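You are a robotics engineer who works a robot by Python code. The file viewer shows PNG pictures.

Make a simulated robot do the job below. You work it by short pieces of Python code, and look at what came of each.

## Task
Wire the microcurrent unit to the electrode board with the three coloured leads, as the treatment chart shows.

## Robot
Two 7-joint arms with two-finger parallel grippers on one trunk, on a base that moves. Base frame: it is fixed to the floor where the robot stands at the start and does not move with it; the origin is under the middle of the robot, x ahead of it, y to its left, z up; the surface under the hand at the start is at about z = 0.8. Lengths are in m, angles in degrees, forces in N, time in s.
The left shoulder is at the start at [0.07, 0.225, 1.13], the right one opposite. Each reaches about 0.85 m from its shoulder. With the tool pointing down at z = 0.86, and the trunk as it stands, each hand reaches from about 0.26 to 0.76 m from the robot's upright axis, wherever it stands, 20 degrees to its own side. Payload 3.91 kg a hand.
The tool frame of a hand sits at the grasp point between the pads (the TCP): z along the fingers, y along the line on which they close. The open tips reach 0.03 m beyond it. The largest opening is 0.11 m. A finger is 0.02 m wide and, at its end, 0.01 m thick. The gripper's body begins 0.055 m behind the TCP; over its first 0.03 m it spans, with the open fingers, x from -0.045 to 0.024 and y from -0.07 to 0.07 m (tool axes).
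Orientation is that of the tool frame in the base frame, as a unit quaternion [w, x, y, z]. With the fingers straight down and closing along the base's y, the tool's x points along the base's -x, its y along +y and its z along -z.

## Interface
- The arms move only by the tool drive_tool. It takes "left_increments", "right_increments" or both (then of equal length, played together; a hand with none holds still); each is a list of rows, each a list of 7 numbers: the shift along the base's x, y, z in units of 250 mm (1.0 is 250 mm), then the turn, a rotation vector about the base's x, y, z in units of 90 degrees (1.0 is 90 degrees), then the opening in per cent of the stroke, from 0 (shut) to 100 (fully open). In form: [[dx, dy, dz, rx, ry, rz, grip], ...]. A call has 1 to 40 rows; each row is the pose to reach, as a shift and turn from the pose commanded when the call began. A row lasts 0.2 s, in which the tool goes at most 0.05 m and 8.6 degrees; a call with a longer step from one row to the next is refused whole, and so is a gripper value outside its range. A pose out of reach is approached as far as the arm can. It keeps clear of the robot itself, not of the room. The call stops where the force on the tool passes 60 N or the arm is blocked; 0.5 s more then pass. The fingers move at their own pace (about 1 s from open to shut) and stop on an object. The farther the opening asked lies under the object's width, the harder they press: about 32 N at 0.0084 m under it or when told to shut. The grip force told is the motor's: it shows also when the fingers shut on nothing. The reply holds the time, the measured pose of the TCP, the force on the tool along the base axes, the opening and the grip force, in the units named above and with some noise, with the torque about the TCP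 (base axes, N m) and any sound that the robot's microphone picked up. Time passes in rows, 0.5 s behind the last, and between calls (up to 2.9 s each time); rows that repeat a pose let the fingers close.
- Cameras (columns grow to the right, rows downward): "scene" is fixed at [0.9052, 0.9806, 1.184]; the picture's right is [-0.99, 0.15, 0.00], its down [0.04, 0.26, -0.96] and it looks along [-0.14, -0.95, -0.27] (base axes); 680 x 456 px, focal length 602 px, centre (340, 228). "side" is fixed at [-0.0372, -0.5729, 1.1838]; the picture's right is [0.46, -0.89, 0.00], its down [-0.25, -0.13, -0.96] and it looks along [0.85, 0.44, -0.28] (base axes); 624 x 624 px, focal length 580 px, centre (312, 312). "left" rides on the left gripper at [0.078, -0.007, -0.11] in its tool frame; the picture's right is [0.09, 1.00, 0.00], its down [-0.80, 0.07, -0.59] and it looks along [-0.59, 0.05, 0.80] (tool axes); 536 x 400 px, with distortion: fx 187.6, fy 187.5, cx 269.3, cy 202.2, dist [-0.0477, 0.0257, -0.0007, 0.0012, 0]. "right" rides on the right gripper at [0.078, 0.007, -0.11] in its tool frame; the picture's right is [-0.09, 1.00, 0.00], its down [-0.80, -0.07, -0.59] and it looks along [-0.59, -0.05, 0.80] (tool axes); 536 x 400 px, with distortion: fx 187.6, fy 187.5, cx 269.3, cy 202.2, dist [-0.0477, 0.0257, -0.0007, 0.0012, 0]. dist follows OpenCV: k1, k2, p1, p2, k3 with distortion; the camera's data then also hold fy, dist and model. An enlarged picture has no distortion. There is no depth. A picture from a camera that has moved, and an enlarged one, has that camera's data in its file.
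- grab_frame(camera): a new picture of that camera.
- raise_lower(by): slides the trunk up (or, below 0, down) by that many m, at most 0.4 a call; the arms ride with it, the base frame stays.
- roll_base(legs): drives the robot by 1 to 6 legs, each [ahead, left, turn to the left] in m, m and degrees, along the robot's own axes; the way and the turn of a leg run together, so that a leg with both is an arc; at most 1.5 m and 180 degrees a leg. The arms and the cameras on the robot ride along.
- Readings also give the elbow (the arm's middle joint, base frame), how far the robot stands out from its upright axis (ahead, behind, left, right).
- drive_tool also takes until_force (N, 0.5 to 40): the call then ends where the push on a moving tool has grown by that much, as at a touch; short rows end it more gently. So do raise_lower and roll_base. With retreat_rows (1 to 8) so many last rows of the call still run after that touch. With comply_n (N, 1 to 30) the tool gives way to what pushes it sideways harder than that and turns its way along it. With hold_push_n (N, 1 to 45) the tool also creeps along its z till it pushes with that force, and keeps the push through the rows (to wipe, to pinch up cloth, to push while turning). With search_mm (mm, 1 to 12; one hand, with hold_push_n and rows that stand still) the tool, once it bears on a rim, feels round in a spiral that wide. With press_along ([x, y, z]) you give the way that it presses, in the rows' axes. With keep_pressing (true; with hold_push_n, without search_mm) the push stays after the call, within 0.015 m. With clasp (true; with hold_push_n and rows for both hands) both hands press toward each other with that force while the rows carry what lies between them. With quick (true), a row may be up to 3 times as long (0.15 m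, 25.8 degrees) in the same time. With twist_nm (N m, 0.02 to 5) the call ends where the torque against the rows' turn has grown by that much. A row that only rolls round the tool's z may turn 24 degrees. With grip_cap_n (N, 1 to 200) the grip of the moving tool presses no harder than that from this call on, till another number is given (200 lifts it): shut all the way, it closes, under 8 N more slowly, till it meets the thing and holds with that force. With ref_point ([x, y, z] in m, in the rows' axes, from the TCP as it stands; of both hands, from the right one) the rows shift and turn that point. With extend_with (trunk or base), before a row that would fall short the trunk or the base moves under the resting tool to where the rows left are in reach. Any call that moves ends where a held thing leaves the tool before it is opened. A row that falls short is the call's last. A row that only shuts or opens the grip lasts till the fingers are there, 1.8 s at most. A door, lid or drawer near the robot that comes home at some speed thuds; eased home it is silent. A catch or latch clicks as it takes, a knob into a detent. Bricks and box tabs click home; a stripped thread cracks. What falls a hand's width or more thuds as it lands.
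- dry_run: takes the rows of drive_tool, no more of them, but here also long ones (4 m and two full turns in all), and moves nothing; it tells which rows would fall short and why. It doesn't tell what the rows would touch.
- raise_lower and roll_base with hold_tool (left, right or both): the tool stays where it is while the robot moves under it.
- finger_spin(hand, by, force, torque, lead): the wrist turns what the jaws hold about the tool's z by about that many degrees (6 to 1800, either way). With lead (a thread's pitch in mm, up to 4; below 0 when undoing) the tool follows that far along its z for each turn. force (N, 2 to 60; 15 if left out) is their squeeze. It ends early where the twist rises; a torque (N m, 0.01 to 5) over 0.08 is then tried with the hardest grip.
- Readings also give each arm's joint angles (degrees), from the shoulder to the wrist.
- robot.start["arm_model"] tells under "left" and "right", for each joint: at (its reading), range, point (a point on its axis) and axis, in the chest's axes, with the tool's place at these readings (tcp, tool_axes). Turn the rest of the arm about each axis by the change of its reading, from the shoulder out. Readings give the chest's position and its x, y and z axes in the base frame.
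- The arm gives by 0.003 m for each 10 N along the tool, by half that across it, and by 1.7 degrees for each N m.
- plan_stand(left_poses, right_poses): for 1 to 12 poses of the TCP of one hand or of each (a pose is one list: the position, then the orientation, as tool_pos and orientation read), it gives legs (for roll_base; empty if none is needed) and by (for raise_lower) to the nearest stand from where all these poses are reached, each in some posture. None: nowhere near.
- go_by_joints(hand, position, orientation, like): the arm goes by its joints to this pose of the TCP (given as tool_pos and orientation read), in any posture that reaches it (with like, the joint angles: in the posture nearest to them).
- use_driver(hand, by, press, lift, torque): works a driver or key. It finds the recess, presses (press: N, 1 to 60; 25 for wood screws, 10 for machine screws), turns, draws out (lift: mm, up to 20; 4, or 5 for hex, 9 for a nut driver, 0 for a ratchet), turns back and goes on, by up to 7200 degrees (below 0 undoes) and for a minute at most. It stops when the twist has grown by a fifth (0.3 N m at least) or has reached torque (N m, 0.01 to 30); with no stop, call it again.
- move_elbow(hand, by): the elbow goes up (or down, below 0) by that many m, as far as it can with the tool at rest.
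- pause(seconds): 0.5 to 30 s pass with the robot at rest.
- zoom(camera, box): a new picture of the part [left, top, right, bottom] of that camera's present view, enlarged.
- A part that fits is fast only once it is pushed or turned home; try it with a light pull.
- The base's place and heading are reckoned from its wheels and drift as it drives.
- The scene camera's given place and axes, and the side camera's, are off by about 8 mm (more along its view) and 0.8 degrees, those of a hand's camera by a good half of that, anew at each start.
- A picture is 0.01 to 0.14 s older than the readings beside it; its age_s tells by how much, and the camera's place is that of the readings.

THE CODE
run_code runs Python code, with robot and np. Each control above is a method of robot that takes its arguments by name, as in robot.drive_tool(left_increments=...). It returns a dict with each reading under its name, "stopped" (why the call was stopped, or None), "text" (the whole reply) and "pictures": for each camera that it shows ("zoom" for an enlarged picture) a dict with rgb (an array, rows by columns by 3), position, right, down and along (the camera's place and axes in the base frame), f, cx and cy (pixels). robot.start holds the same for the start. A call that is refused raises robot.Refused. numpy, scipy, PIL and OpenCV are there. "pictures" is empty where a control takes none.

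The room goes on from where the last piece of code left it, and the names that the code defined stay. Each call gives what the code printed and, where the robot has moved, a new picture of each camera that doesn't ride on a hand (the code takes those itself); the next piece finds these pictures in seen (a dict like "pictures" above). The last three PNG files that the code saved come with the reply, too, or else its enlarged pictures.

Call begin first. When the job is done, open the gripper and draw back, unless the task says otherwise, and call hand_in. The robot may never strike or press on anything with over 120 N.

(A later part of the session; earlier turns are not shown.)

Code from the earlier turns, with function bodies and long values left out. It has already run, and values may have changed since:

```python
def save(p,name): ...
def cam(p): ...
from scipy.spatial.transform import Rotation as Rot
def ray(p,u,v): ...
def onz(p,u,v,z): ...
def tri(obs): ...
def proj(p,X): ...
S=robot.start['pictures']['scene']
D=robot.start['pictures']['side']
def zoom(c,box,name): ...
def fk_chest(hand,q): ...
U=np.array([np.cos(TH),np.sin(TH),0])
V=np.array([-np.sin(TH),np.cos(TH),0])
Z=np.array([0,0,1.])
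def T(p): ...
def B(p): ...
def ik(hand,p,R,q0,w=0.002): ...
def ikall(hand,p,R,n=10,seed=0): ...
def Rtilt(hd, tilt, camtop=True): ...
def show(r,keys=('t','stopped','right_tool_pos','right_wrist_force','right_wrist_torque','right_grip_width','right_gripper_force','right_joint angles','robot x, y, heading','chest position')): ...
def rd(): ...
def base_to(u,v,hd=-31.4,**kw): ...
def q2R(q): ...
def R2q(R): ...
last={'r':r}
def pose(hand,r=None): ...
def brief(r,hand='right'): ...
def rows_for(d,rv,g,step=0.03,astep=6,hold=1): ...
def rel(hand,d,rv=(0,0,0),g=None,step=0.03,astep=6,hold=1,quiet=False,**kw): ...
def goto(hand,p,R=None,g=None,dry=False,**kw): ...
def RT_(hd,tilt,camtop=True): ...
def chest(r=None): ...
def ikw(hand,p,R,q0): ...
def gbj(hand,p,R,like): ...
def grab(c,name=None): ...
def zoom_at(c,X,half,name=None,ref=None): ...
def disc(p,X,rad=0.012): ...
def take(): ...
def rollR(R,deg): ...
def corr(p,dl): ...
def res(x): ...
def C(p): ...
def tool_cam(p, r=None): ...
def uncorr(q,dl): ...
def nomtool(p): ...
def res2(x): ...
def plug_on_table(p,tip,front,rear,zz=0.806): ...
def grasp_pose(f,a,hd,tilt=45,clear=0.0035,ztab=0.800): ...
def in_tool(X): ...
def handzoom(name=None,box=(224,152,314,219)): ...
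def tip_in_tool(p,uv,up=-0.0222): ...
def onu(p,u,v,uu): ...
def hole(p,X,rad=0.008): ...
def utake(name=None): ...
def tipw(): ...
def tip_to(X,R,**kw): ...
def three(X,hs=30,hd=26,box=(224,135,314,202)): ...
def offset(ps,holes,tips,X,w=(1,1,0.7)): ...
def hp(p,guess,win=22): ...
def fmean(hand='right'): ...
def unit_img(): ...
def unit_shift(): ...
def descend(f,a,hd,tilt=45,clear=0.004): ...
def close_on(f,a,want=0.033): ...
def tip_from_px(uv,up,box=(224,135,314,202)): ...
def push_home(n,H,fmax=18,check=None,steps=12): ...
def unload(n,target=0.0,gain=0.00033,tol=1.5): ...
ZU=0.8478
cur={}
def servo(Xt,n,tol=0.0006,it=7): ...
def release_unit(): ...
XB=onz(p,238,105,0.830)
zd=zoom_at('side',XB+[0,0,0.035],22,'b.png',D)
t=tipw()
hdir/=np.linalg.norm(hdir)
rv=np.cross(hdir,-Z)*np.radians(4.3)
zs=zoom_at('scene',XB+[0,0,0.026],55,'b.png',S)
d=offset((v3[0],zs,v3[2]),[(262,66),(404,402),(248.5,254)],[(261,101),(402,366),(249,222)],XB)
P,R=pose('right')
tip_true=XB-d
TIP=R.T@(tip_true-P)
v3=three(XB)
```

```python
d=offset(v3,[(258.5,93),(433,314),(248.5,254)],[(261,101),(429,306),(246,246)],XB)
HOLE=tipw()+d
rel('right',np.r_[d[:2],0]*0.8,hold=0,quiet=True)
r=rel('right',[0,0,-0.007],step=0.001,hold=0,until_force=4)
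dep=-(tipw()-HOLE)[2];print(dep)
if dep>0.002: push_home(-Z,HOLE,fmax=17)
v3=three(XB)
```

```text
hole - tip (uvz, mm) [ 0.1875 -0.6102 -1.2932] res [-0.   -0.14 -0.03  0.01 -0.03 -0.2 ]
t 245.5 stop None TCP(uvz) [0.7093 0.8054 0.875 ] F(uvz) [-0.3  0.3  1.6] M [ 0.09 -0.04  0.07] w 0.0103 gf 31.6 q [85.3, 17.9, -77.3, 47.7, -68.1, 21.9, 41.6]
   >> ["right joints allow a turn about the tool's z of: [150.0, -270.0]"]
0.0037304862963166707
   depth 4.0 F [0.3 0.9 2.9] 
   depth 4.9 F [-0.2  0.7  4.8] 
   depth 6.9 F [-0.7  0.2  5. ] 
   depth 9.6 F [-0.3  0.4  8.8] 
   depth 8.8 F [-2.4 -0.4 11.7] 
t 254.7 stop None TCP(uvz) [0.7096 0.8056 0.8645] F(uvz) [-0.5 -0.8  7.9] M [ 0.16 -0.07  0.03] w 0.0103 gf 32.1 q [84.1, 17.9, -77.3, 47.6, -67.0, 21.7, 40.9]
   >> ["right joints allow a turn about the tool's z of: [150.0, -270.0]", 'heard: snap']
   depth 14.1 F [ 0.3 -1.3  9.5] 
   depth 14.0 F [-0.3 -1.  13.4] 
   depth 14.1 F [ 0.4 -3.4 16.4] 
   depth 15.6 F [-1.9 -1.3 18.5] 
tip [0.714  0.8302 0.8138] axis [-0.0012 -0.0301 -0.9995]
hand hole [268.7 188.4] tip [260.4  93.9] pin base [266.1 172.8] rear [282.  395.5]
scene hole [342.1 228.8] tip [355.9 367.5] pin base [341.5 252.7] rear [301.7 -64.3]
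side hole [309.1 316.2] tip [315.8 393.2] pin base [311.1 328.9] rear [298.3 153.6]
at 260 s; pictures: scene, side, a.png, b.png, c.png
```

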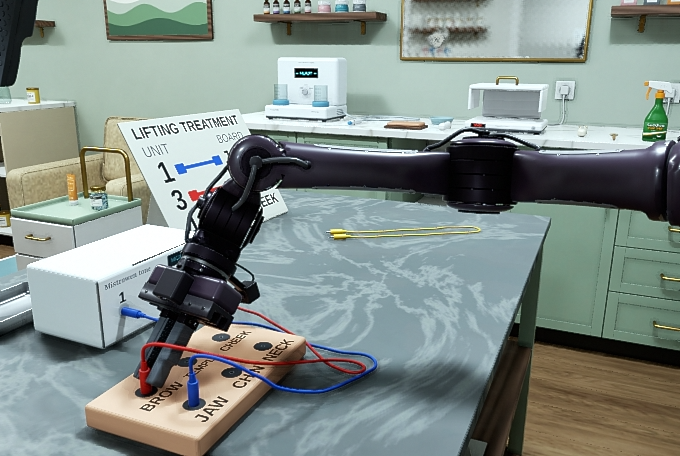

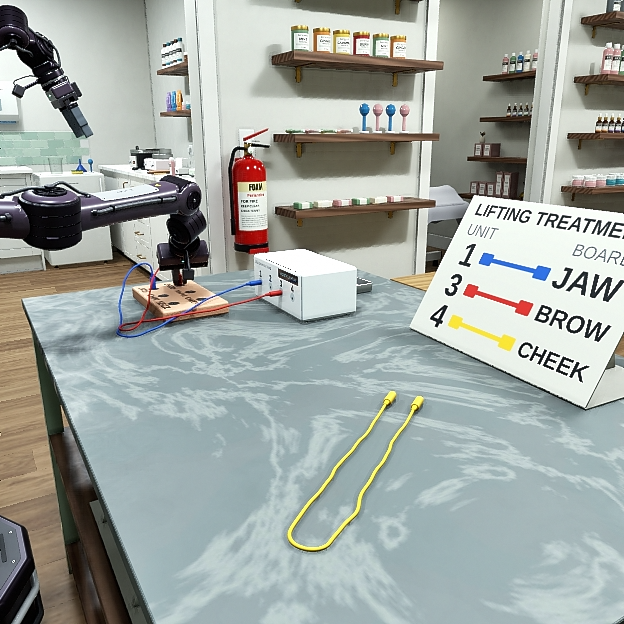

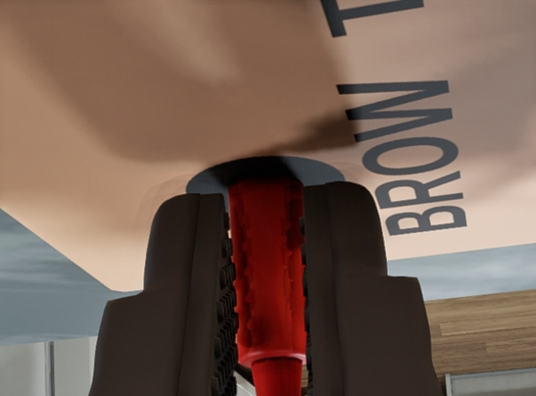

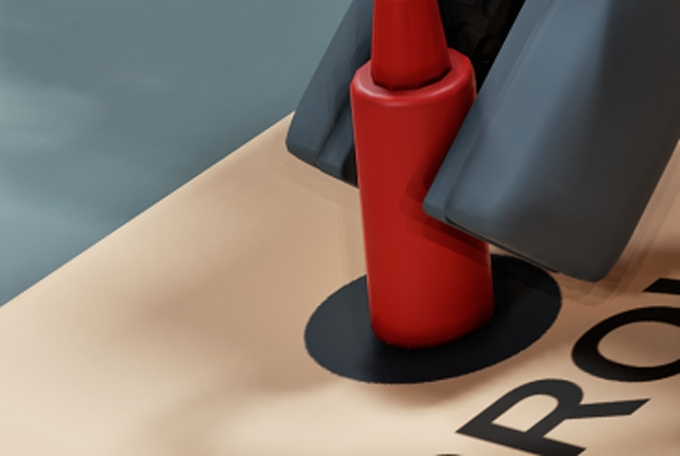

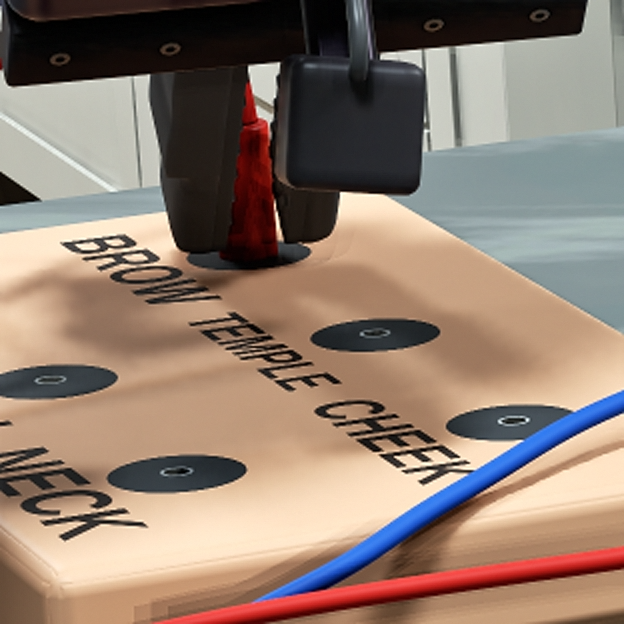

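```python
def release_board():
    unload(-Z,target=-2.5,gain=0.0005)
    rel('right',[0,0,0],g=25,hold=1)
    P,R=pose('right');h=R[:,2]*[1,1,0];h/=np.linalg.norm(h)
    rel('right',-0.035*h+[0,0,0.02],step=0.006,hold=0,quiet=True)
    rel('right',-0.04*h+[0,0,0.05],step=0.012)
release_board()
zs=robot.zoom(camera='scene',box=[80,250,400,456])['pictures']['zoom'];save(zs,'a.png')
pr=grab('right','b.png')
```

```text
F [-1.8 -0.3 17.6] tip [0.714  0.83   0.8136]
   F [1.5 1.2 5.1] tip [0.714  0.8298 0.8134]
   F [0.1 1.  3.9] tip [0.714  0.8299 0.8134]
t 266.2 stop None TCP(uvz) [0.7097 0.805  0.8628] F(uvz) [ 0.2 -0.3 -0.1] M [ 0.01 -0.03  0.01] w 0.0272 gf 0.0 q [84.1, 18.0, -77.3, 47.6, -67.3, 21.6, 40.9]
   >> ["right joints allow a turn about the tool's z of: [150.0, -270.0]"]
t 269.8 stop None TCP(uvz) [0.6966 0.7312 0.9323] F(uvz) [-0.1 -0.2  0.7] M [-0.01  0.01  0.02] w 0.0272 gf 0.1 q [93.4, 29.0, -82.4, 55.8, -72.0, 30.4, 43.2]
   >> ["right joints allow a turn about the tool's z of: [130.0, -270.0]"]
at 270 s; pictures: scene, side, a.png, b.png
```

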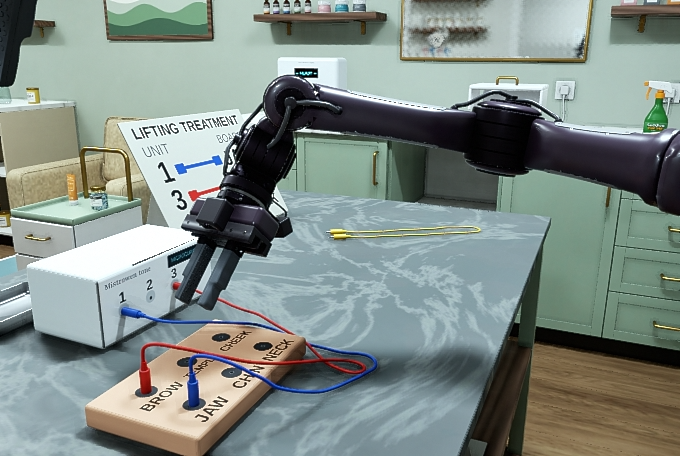

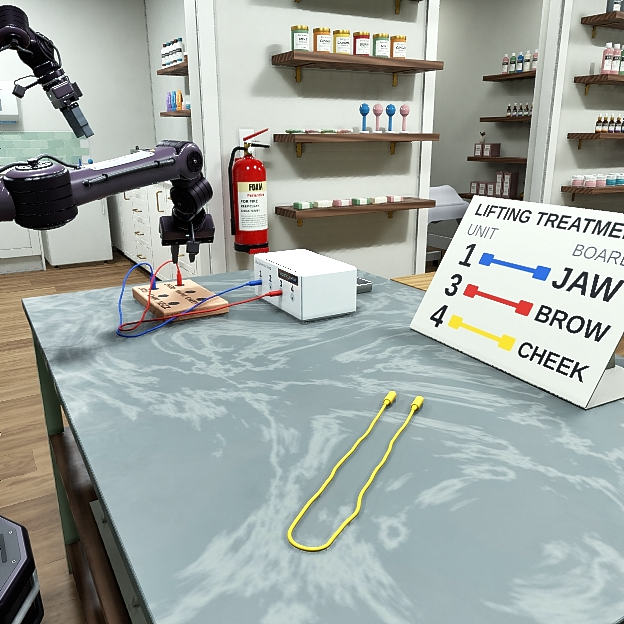

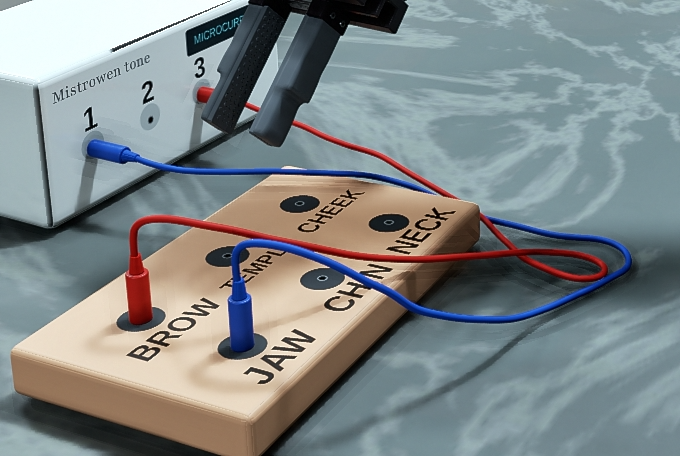

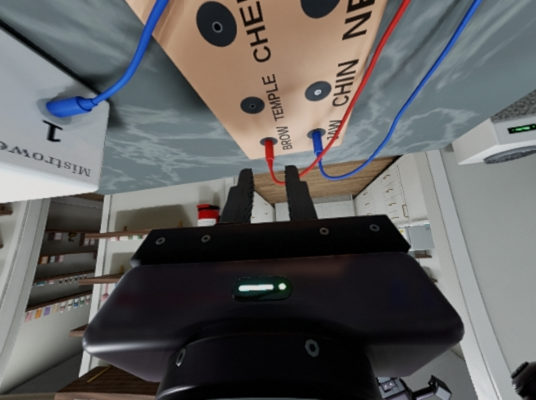

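```python
goto('right',B([0.68,0.68,1.0]),RT_(55,45,False))
goto('right',B([0.66,0.66,1.0]),rollR(RT_(40,45),90),astep=8)
goto('right',B([0.68,0.64,0.98]),RT_(30,45),astep=8,g=30)
r=base_to(0.04,0.28,hd=-32.3);last['r']=r;brief(r)
pr=grab('right','a.png')
```

```text
t 271.4 stop None TCP(uvz) [0.6789 0.6808 1.0003] F(uvz) [-0.   0.2  0.4] M [ 0.01 -0.01 -0.03] w 0.0272 gf 0.0 q [90.6, 46.3, -68.7, 81.7, -68.7, 12.0, 73.0]
   >> ["right joints allow a turn about the tool's z of: [100.0, -280.0]"]
t 274.0 stop None TCP(uvz) [0.6603 0.6607 1.001 ] F(uvz) [-0.3 -1.1  0.5] M [-0.01  0.01  0.  ] w 0.0272 gf 0.0 q [98.1, 55.0, -80.1, 96.0, -60.8, 5.0, 4.0]
   >> ["right joints allow a turn about the tool's z of: [170.0, -200.0]"]
t 277.0 stop None TCP(uvz) [0.6804 0.6397 0.9795] F(uvz) [ 0.7 -0.4  0.3] M [ 0.03 -0.01  0.03] w 0.0333 gf 0.0 q [104.6, 55.1, -93.4, 96.1, -53.3, 0.2, -77.1]
   >> ["right joints allow a turn about the tool's z of: [260.0, -100.0]"]
base [0.0344 0.2678 0.    ] -33.3 None
t 281.3 stop None TCP(uvz) [0.6708 0.0614 0.9789] F(uvz) [ 0.3  0.7 -0.1] M [ 0.04  0.   -0.01] w 0.0333 gf 0.2 q [104.6, 55.1, -93.5, 96.1, -53.3, 0.2, -77.1]
at 281 s; pictures: scene, side, a.png
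```

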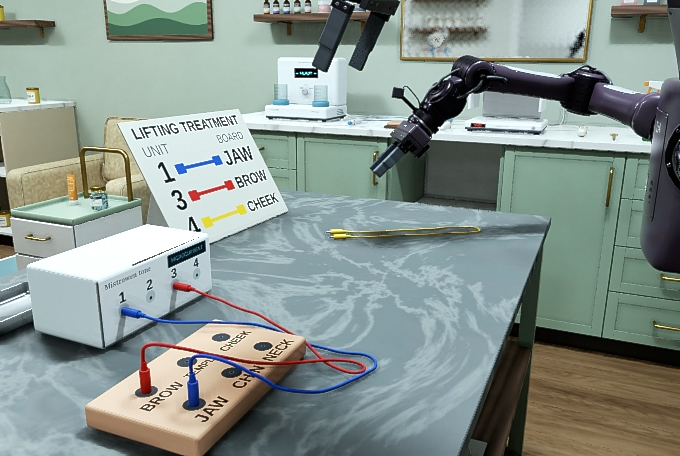

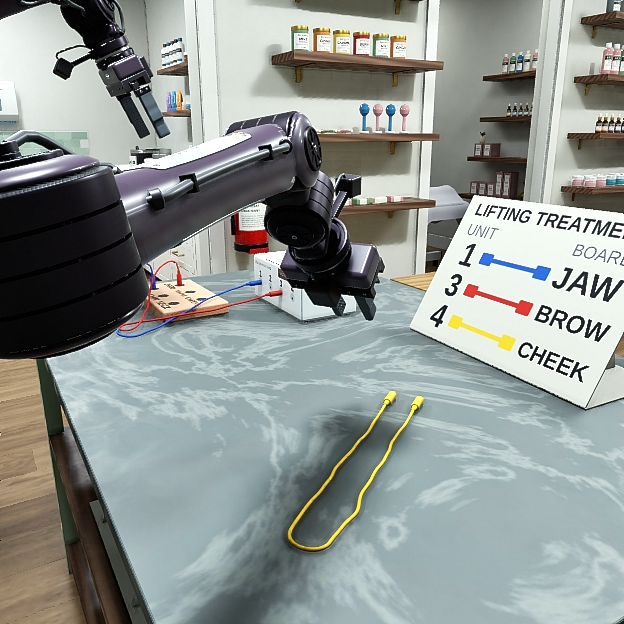

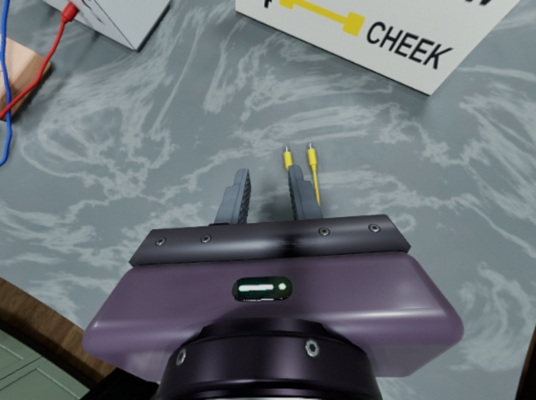

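```python
f,a,hd=plug_on_table(C(pr),(285.5,144),(286.8,151.5),(289,166))
pg,Rg=grasp_pose(f,a,hd)
goto('right',pg+[0,0,0.045],Rg,g=30)
ref=grab('right')
zb1=C(zoom_at('right',f-0.01*a,45,'a.png',C(ref)))
```

```text
tip [0.7922 0.0985 0.806 ] front [0.7803 0.0905 0.806 ] rear [0.7575 0.0759 0.806 ] hd 33.2 len 0.01434923147478573 0.02703423503855456
t 283.0 stop None TCP(uvz) [0.7535 0.0725 0.8735] F(uvz) [ 0.4 -0.9  0.2] M [ 0.04 -0.01  0.03] w 0.0333 gf 0.1 q [92.3, 41.4, -97.8, 72.7, -39.2, 5.1, -90.2]
   >> ["right joints allow a turn about the tool's z of: [360.0, -110.0]"]
at 283 s; pictures: scene, side, a.png
```

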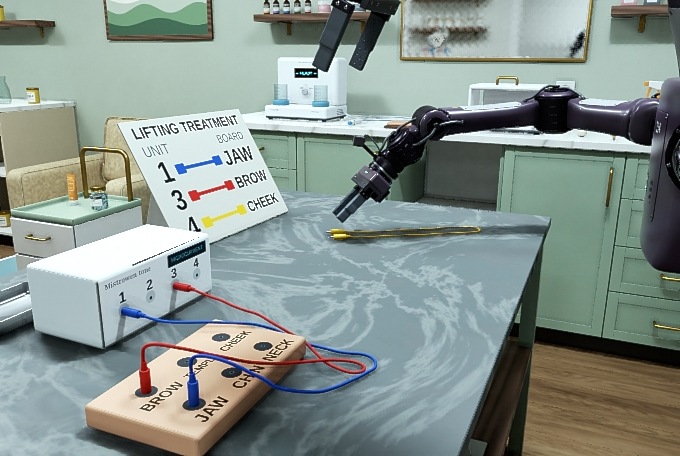

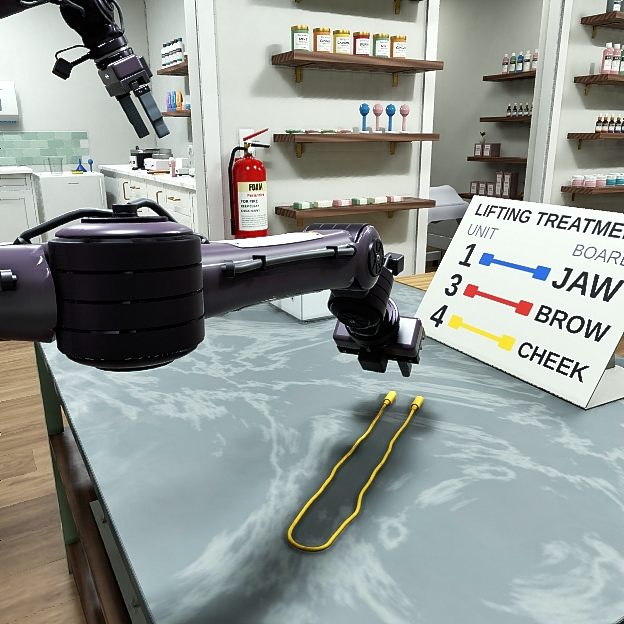

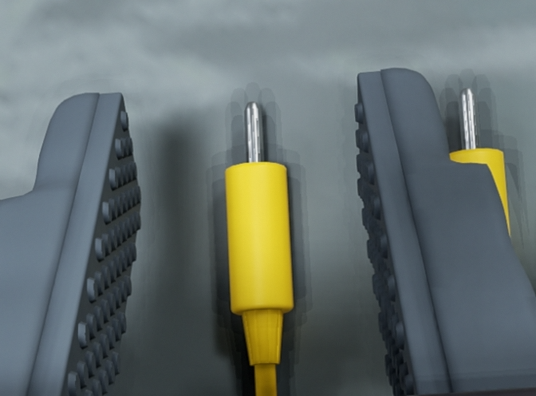

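```python
f,a,hd=plug_on_table(zb1,(252.5,102),(256,169),(262.5,309))
zb2=descend(f,a,hd)
```

```text
tip [0.7873 0.0975 0.806 ] front [0.7757 0.0902 0.806 ] rear [0.7522 0.0755 0.806 ] hd 32.1 len 0.013703490200493714 0.027799213997166734
aim [0.7484 0.0731 0.8283]
t 284.2 stop None TCP(uvz) [0.7497 0.0745 0.8349] F(uvz) [-0.2 -0.2  0.1] M [0.02 0.02 0.01] w 0.0333 gf 0.1 q [88.4, 41.3, -98.5, 73.2, -35.5, 2.1, -90.3]
   >> ["right joints allow a turn about the tool's z of: [360.0, -110.0]"]
t 286.0 stop stopped in row 7 (right hand): the force on the tool changed by as much as was asked; the commanded pose now lies on the row's line, as far along as the tool got TCP(uvz) [0.7476 0.0754 0.8278] F(uvz) [-0.2 -0.4  0. ] M [ 0.01 -0.01  0.  ] w 0.0337 gf 0.7 q [87.6, 41.3, -98.6, 73.0, -34.8, 2.1, -90.6]
   >> ["right joints allow a turn about the tool's z of: [360.0, -110.0]", "stopped in row 7 (right hand): the force on the tool changed by as much as was asked; the commanded pose now lies on the row's line, as far along as the tool got"]
at 286 s; pictures: scene, side, a.png
```

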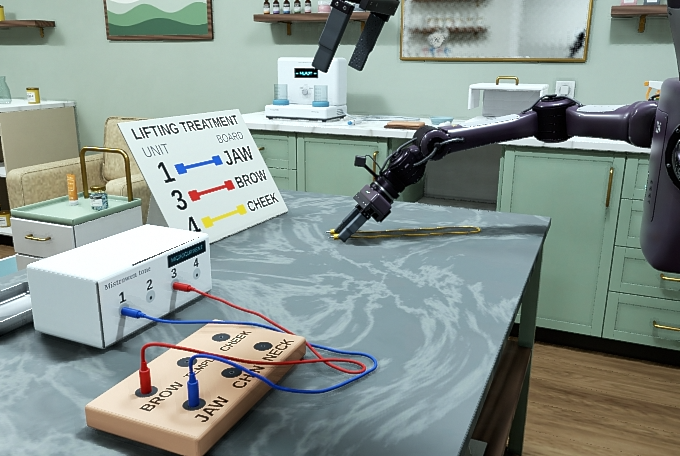

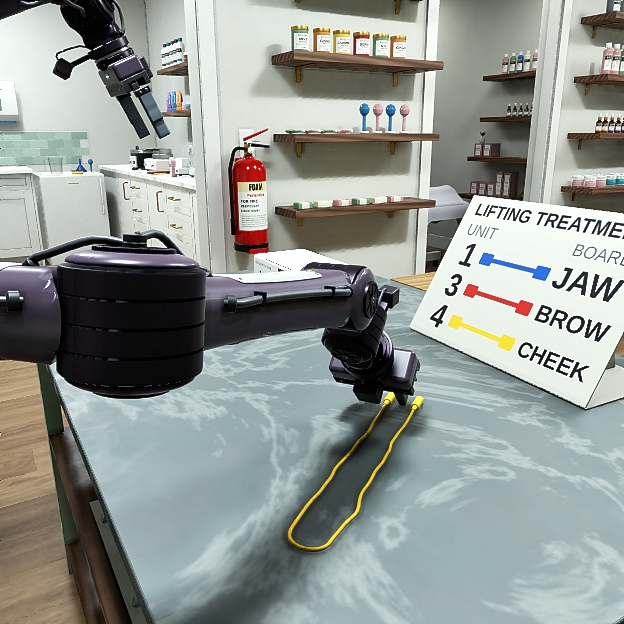

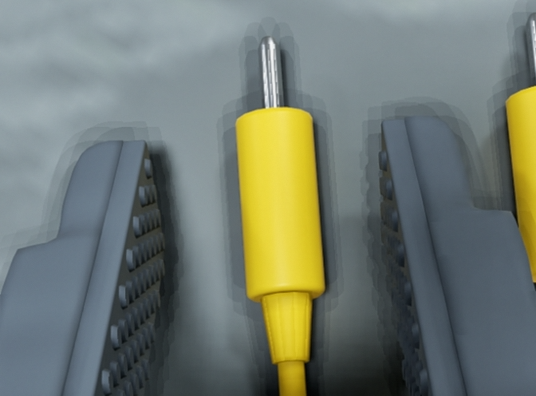

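```python
f,a,hd=plug_on_table(zb2,(268,36),(274.5,117),(286.5,293))
h2,up=close_on(f,a,want=0.0335);print(up)
goto('right',B([0.745,0.125,0.895]),RT_(-4.5,45),step=0.02)
r=base_to(0.04,0.655,hd=-33);last['r']=r;brief(r)
ref=C(grab('right','b.png'));p=C(zoom_at('right',cur[3]*0.5+cur[4]*0.5,85,'c.png',ref))
```

```text
tip [0.7879 0.098  0.806 ] front [0.7765 0.0907 0.806 ] rear [0.7525 0.0758 0.806 ] hd 32.2 len 0.01348715407097089 0.028233216459170644
front in tool [0.0078 0.0022 0.0385] along 0.032727081567847933 axis [ 0.7099 -0.0005  0.7043]
t 286.4 stop None TCP(uvz) [0.749  0.0713 0.8301] F(uvz) [0.7 0.2 0.3] M [0.01 0.03 0.  ] w 0.0336 gf 0.0 q [87.7, 41.6, -98.6, 72.9, -34.8, 2.3, -90.8]
   >> ["right joints allow a turn about the tool's z of: [360.0, -110.0]"]
t 288.6 stop None TCP(uvz) [0.7491 0.0714 0.8302] F(uvz) [0.8 0.4 0.5] M [ 0.01 -0.02 -0.04] w 0.01 gf 32.1 q [87.7, 41.5, -98.6, 72.9, -34.9, 2.4, -90.8]
   >> ["right joints allow a turn about the tool's z of: [360.0, -110.0]"]
t 290.1 stop None TCP(uvz) [0.7485 0.0722 0.88  ] F(uvz) [-0.2 -0.8  1.2] M [-0.01 -0.02 -0.03] w 0.01 gf 31.9 q [92.6, 42.4, -96.6, 74.9, -40.9, 3.1, -88.9]
   >> ["right joints allow a turn about the tool's z of: [360.0, -110.0]"]
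-0.0242
t 292.1 stop None TCP(uvz) [0.7452 0.1219 0.8937] F(uvz) [-0.3  1.  -0.4] M [ 0.   -0.04 -0.02] w 0.01 gf 31.6 q [92.3, 28.4, -91.5, 77.2, -58.3, -32.2, -47.2]
   >> ["right joints allow a turn about the tool's z of: [360.0, -160.0]"]
base [0.0395 0.6557 0.    ] -33.4 None
t 295.6 stop None TCP(uvz) [0.7479 0.5045 0.8943] F(uvz) [ 0.1 -0.6  0.8] M [ 0.   -0.02  0.03] w 0.01 gf 32.0 q [92.3, 28.4, -91.4, 77.3, -58.4, -32.2, -47.2]
at 296 s; pictures: scene, side, a.png, b.png, c.png
```

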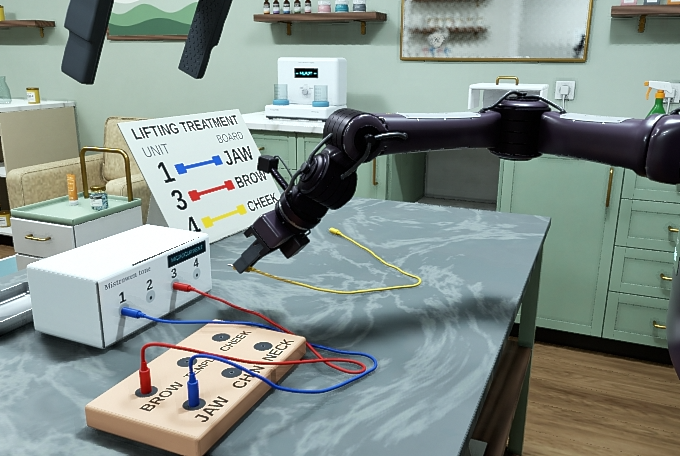

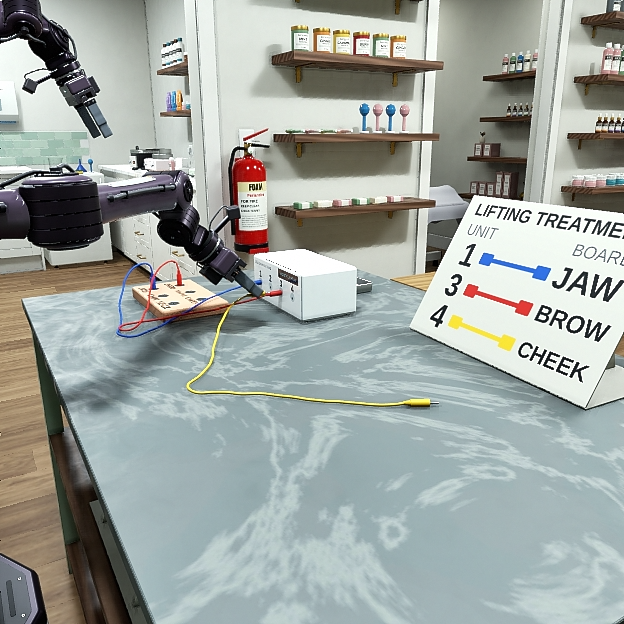

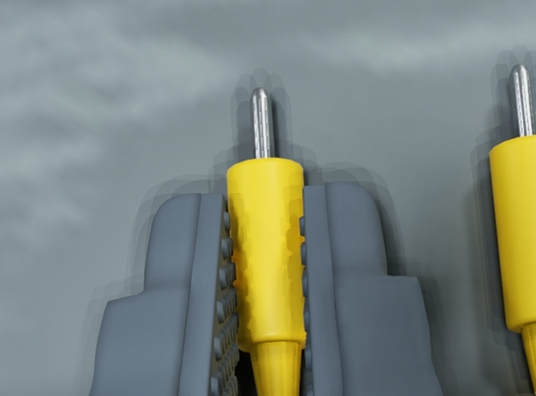

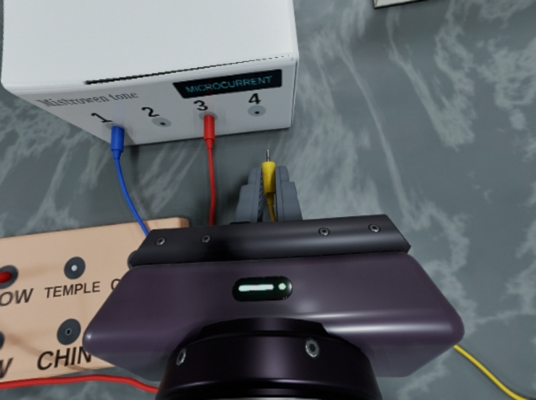

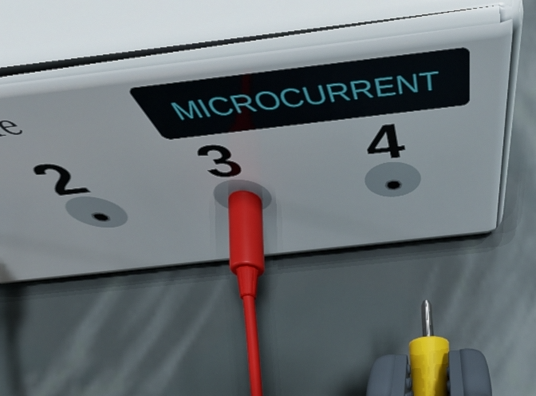

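```python
TIP=tip_from_px((259.5,87),-0.0235);print(TIP)
for k,g in {2:(100,216),4:(394,184)}.items():
    c=hp(p,g,win=12);cur[k]=onz(p,*c,ZU);print(k,c,T(cur[k]))
dd=cur[2]-cur[4];HU=np.degrees(np.arctan2(-dd@U,dd@V));print(HU)
NU=B([np.cos(np.radians(HU)),np.sin(np.radians(HU)),0]);RU=RT_(HU,45)
X=cur[4]
tip_to(X-0.02*NU,RU,step=0.015)
tip_to(X-0.007*NU,RU,step=0.005,hold=2)
v3=three(X)
```

```text
[ 0.0167 -0.0011  0.0499]
2 [100.9138 217.1207] [0.8595 0.6158 0.8478]
4 [393.6538 185.1923] [0.8509 0.5066 0.8478]
-4.550206998471662
t 296.5 stop None TCP(uvz) [0.7831 0.5109 0.871 ] F(uvz) [ 0.3  0.2 -0.1] M [ 0.01 -0.01  0.02] w 0.01 gf 32.4 q [90.3, 22.3, -93.2, 65.3, -52.3, -29.0, -53.6]
   >> ["right joints allow a turn about the tool's z of: [360.0, -150.0]"]
t 298.2 stop None TCP(uvz) [0.7975 0.5075 0.8717] F(uvz) [0.3 0.3 0.2] M [-0.03  0.01 -0.01] w 0.01 gf 31.8 q [90.3, 20.3, -93.4, 60.5, -51.0, -27.2, -56.0]
   >> ["right joints allow a turn about the tool's z of: [360.0, -150.0]"]
tip [0.8445 0.5049 0.8483] axis [ 0.9968 -0.0793  0.0023]
hand hole [246.8  70. ] tip [262.4 103.4] pin base [268.  183.7] rear [283.7 410.4]
scene hole [339.  224.6] tip [380.7 223.4] pin base [452.4 237.3] rear [650.3 275.8]
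side hole [315.8 306.6] tip [289.2 311.3] pin base [218.9 321.1] rear [ 25.3 348.1]
at 298 s; pictures: scene, side, a.png, b.png, c.png
```

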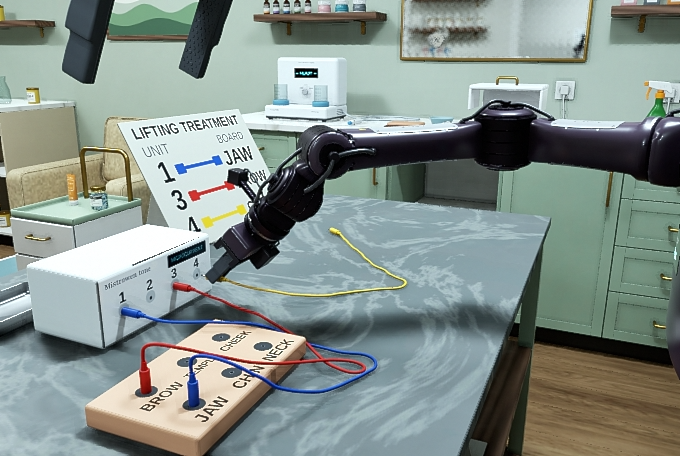

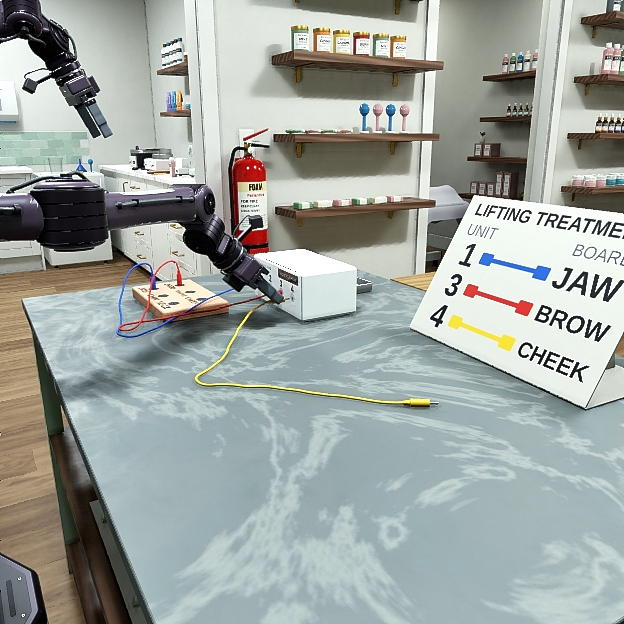

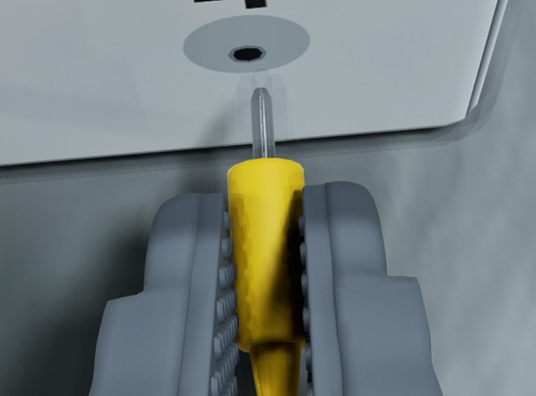

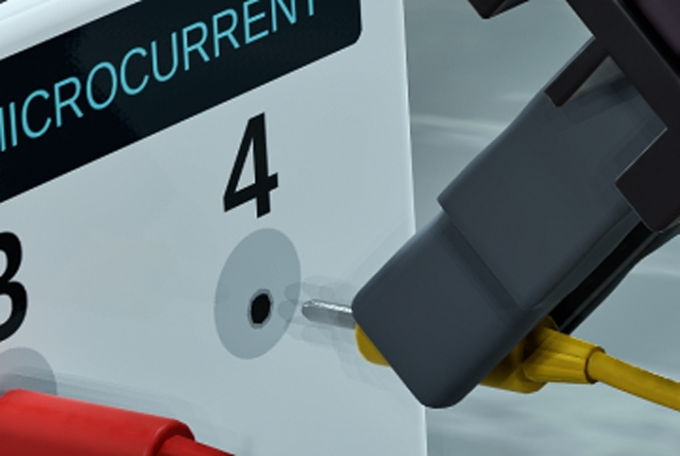

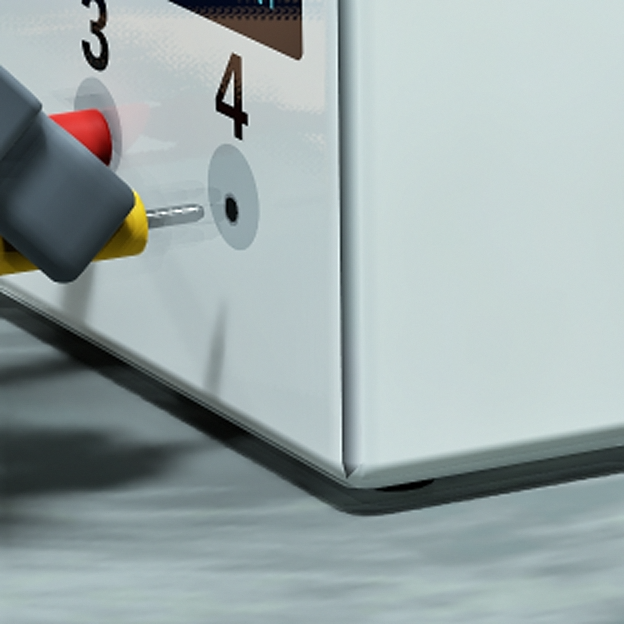

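```python
d=offset(v3,[(247,54),(260,308),(232,209)],[(260,87),(303,309),(204,211)],X)
rel('right',d-0.002*NU,step=0.002,hold=2)
v3=three(X)
```

```text
hole - tip (uvz, mm) [ 6.4912  1.3403 -0.5602] res [-0.08 -0.21  0.27  0.26  0.03 -0.25]
t 299.3 stop None TCP(uvz) [0.8026 0.5095 0.8707] F(uvz) [ 0.2 -0.1 -0.3] M [ 0.03 -0.01 -0.03] w 0.01 gf 31.7 q [90.1, 19.2, -93.5, 58.6, -50.5, -26.6, -56.6]
   >> ["right joints allow a turn about the tool's z of: [350.0, -150.0]"]
tip [0.8497 0.5068 0.8473] axis [ 0.9968 -0.0793  0.0023]
hand hole [253.9  81.8] tip [253.5  90.4] pin base [258.9 171.1] rear [274.2 399.4]
scene hole [339.  224.6] tip [344.7 229.3] pin base [416.1 243.3] rear [613.5 281.8]
side hole [315.8 306.6] tip [309.1 309.9] pin base [239.1 319.7] rear [ 46.5 346.6]
at 299 s; pictures: scene, side, a.png, b.png, c.png
```

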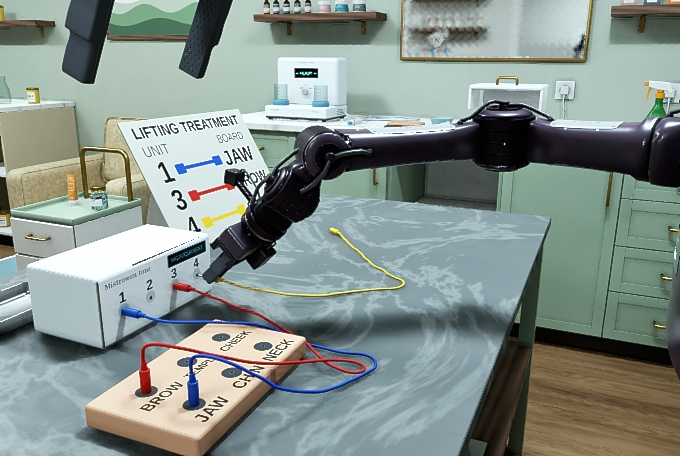

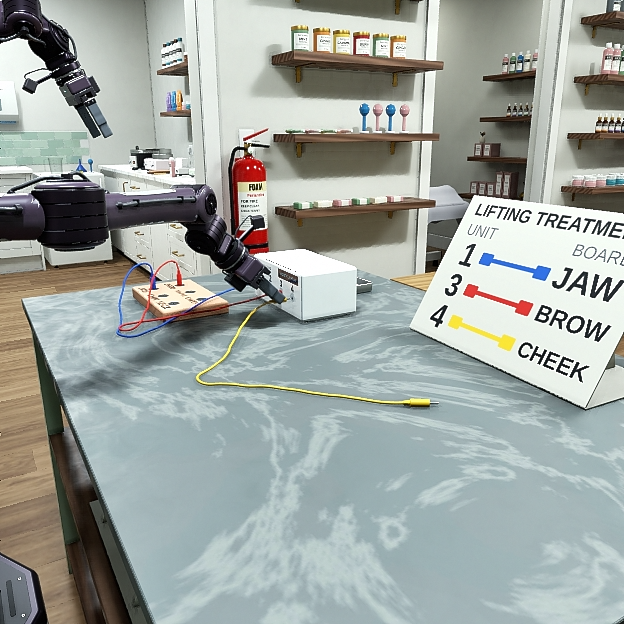

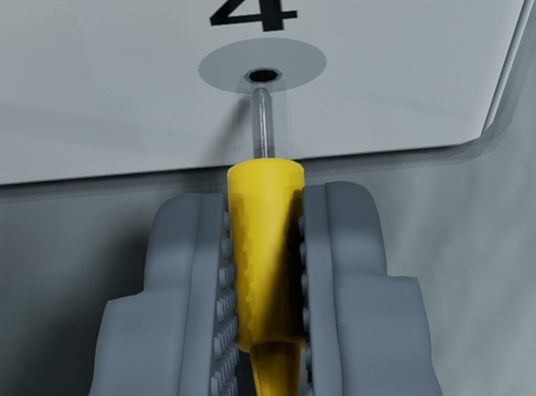

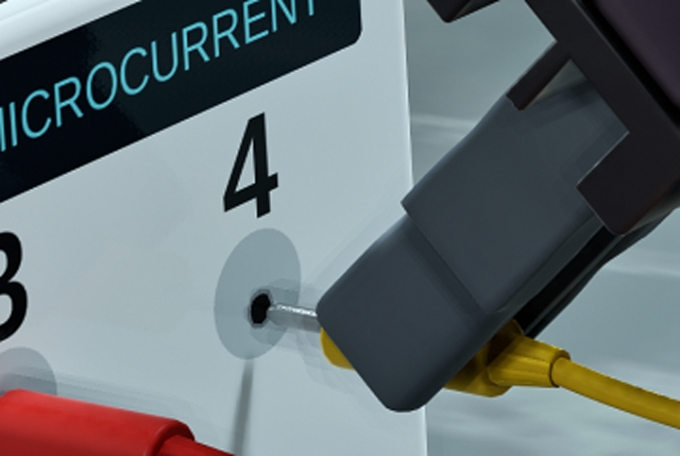

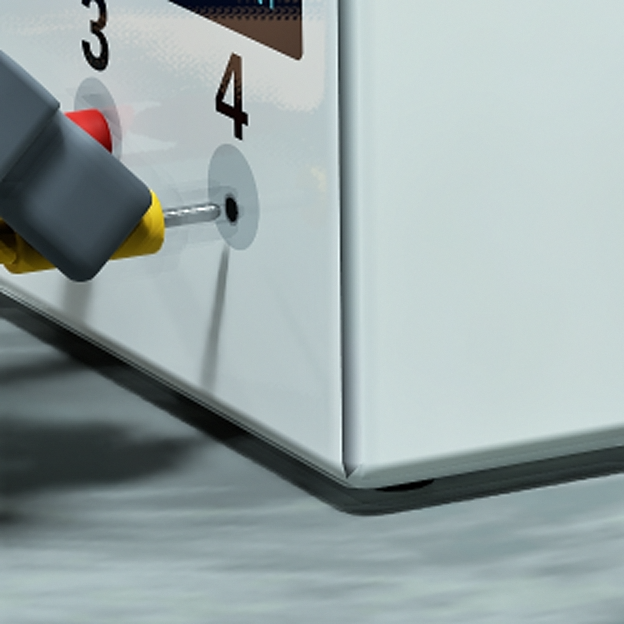

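```python
d=offset(v3,[(262.5,75.5),(260,308),(232,209)],[(260,87),(268,312),(220,210)],X)
HOLE=tipw()+d
rel('right',(d-NU*(d@NU))*0.7,hold=0,quiet=True)
r=rel('right',0.007*NU,step=0.001,hold=0,until_force=4)
dep=(tipw()-HOLE)@NU;print(dep)
if dep>0.002: push_home(NU,HOLE,fmax=15,check=unit_shift)
v3=three(X)
```

```text
hole - tip (uvz, mm) [ 1.8856 -0.6978  0.103 ] res [ 0.02 -0.08  0.03  0.05 -0.08 -0.02]
t 301.2 stop None TCP(uvz) [0.8082 0.5094 0.8701] F(uvz) [-2.5  1.4  0.2] M [0.04 0.06 0.03] w 0.01 gf 31.9 q [90.1, 18.2, -93.6, 56.1, -50.1, -25.6, -57.8]
   >> ["right joints allow a turn about the tool's z of: [350.0, -150.0]"]
0.003561586972377004
   depth 3.6 F [-2.8  0.2 -0.3] (-0.03, 0.02)
   depth 6.6 F [-1.9  0.2  0.3] (-0.03, 0.02)
   depth 8.4 F [-7.5  0.1  0.1] (-0.03, 0.02)
   depth 9.0 F [-10.2  -0.    0.6] (-0.03, 0.02)
t 308.8 stop None TCP(uvz) [0.8173 0.5091 0.8693] F(uvz) [-9.1  1.1 -0.9] M [0.01 0.19 0.05] w 0.01 gf 32.5 q [90.0, 15.9, -93.7, 51.3, -49.5, -23.5, -59.8]
   >> ["right joints allow a turn about the tool's z of: [340.0, -150.0]", 'heard: snap']
   depth 12.5 F [-8.2  1.5 -0.1] (-0.03, 0.02)
   depth 13.6 F [-10.9  -0.6   0.7] (-0.03, 0.02)
   depth 13.7 F [-16.1  -0.2   1.9] (-0.03, 0.02)
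tip [0.8653 0.5064 0.8472] axis [ 0.9972 -0.0745 -0.0088]
hand hole [266.9 174.8] tip [255.2  90. ] pin base [260.8 170.6] rear [276.4 398.2]
scene hole [339.  224.6] tip [259.3 215.9] pin base [330.  228.6] rear [525.3 263.8]
side hole [315.8 306.6] tip [387.5 298.4] pin base [318.4 307.3] rear [128.4 331.9]
at 313 s; pictures: scene, side, a.png, b.png, c.png
```

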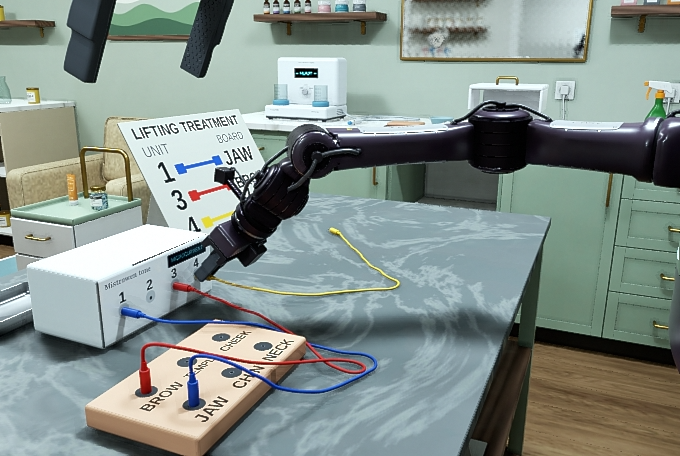

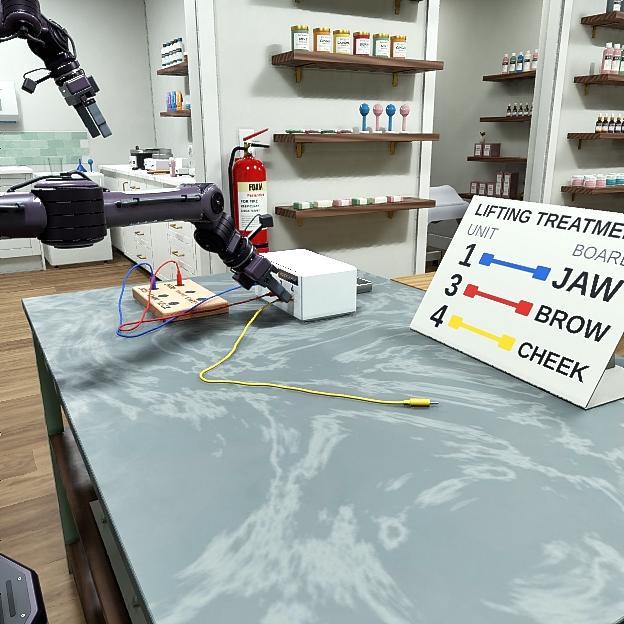

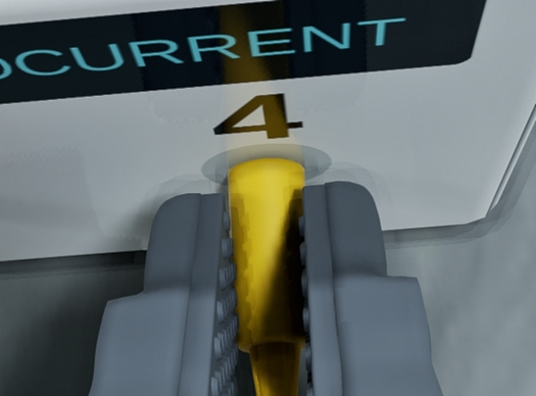

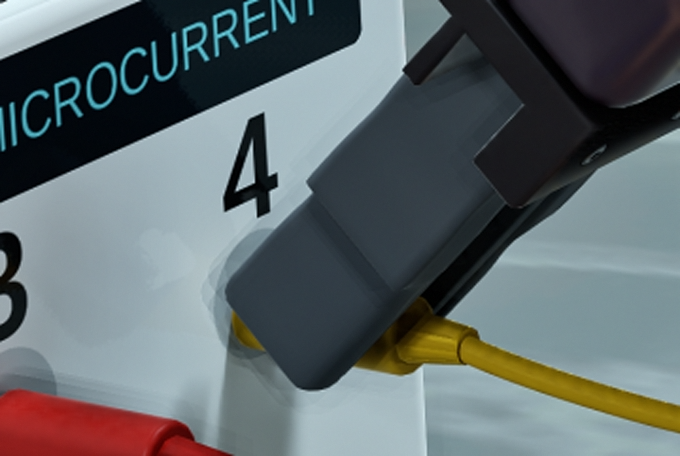

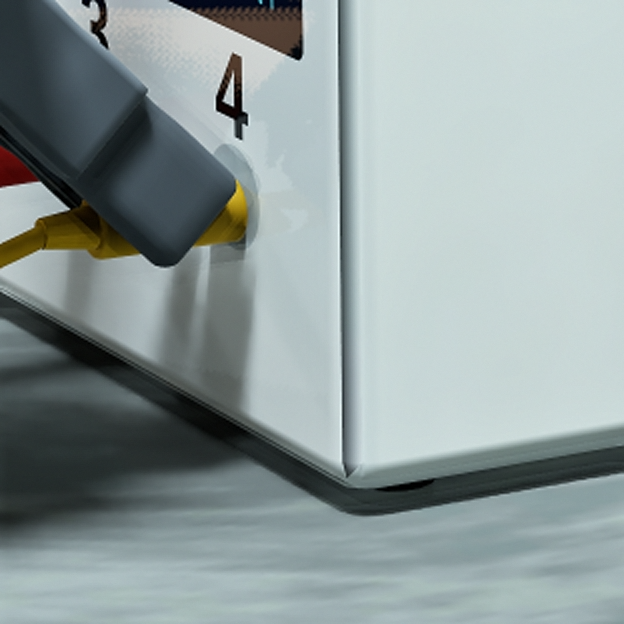

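```python
release_unit()
zoom_at('scene',X,30,'a.png',S)
r=base_to(0.04,0.30,hd=-33.4);last['r']=r;brief(r)
goto('right',B([0.72,0.08,0.96]),RT_(-20,45),g=30)
pr=grab('right','b.png')
```

```text
F [-16.4  -0.3   0.4] tip [0.8654 0.5065 0.8472]
   F [-3.8  0.1 -2.2] tip [0.8654 0.5062 0.8472]
t 316.7 stop None TCP(uvz) [0.82   0.5085 0.8705] F(uvz) [-0.9  0.1  0.2] M [-0.   -0.04 -0.02] w 0.0302 gf 0.0 q [90.1, 15.8, -93.7, 51.3, -49.5, -23.7, -59.9]
   >> ["right joints allow a turn about the tool's z of: [340.0, -150.0]"]
t 319.4 stop None TCP(uvz) [0.7628 0.5127 0.9666] F(uvz) [-0.5  0.3  0.1] M [ 0.01 -0.    0.  ] w 0.0302 gf 0.0 q [98.1, 23.9, -86.9, 69.9, -66.2, -28.0, -48.6]
   >> ["right joints allow a turn about the tool's z of: [360.0, -160.0]"]
base [0.0402 0.3019 0.    ] -33.9 None
t 322.7 stop None TCP(uvz) [0.7614 0.1526 0.9667] F(uvz) [-0.2  0.5  0.3] M [ 0.04  0.03 -0.02] w 0.0302 gf 0.1 q [98.1, 23.9, -86.9, 69.9, -66.2, -28.0, -48.6]
t 323.7 stop None TCP(uvz) [0.7198 0.0806 0.9607] F(uvz) [-0.2  0.6  0.2] M [ 0.04 -0.01  0.01] w 0.033 gf 0.1 q [97.7, 31.9, -85.8, 79.7, -77.7, -35.6, -30.6]
   >> ["right joints allow a turn about the tool's z of: [210.0, -170.0]"]
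at 324 s; pictures: scene, side, a.png, b.png
```

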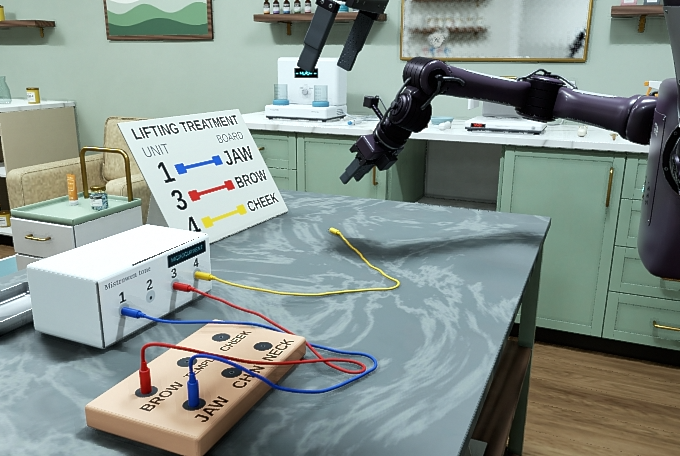

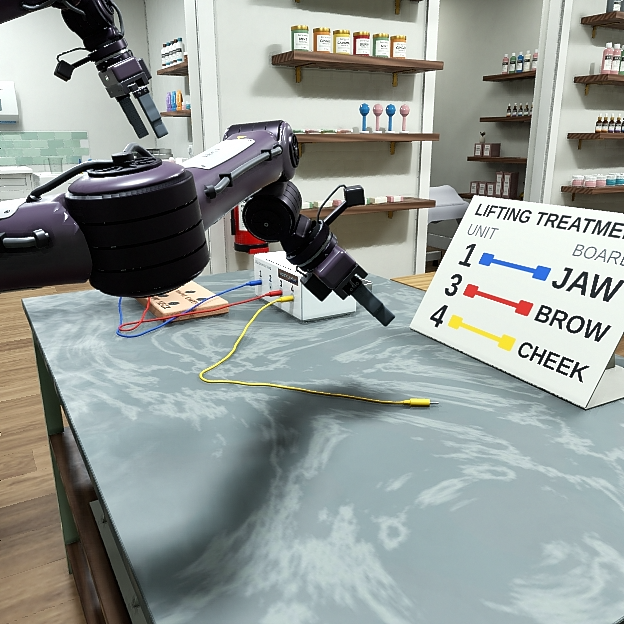

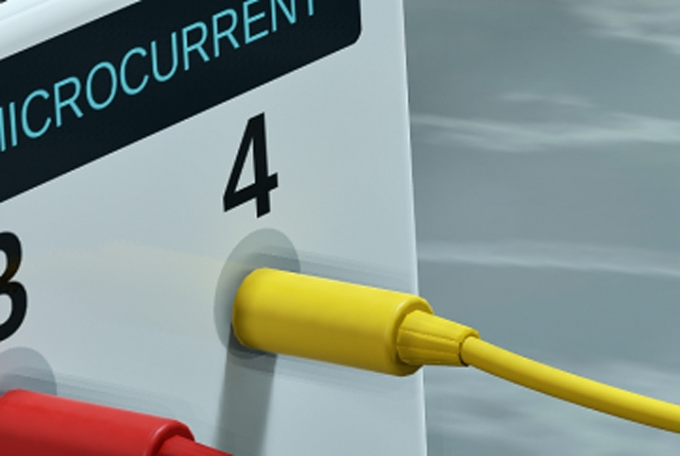

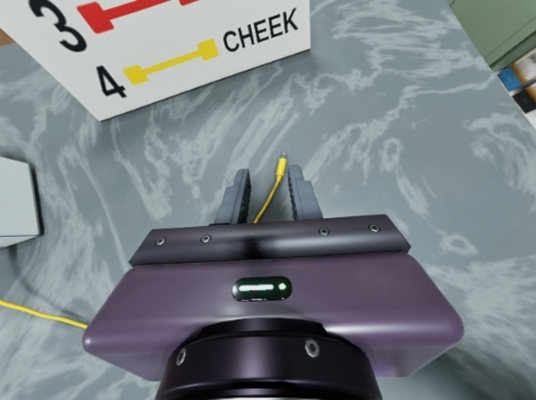

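```python
f,a,hd=plug_on_table(C(pr),(284.7,151),(283,159),(279.7,175))
pg,Rg=grasp_pose(f,a,hd)
goto('right',pg,Rg,dry=True)
goto('right',pg+[0,0,0.045],Rg,g=30)
ref=grab('right')
zb1=C(zoom_at('right',f-0.01*a,45,'a.png',C(ref)))
```

```text
tip [0.8113 0.0237 0.806 ] front [0.7998 0.0321 0.806 ] rear [0.7771 0.0484 0.806 ] hd -35.8 len 0.014292093683758998 0.027935087939281577
every row is in reach
t 325.2 stop None TCP(uvz) [0.7747 0.0503 0.8733] F(uvz) [ 0.8 -0.2 -0.6] M [-0.01 -0.01  0.  ] w 0.033 gf 0.0 q [90.4, 19.3, -91.0, 53.5, -68.6, -40.3, -30.0]
   >> ["right joints allow a turn about the tool's z of: [360.0, -170.0]"]
at 325 s; pictures: scene, side, a.png
```

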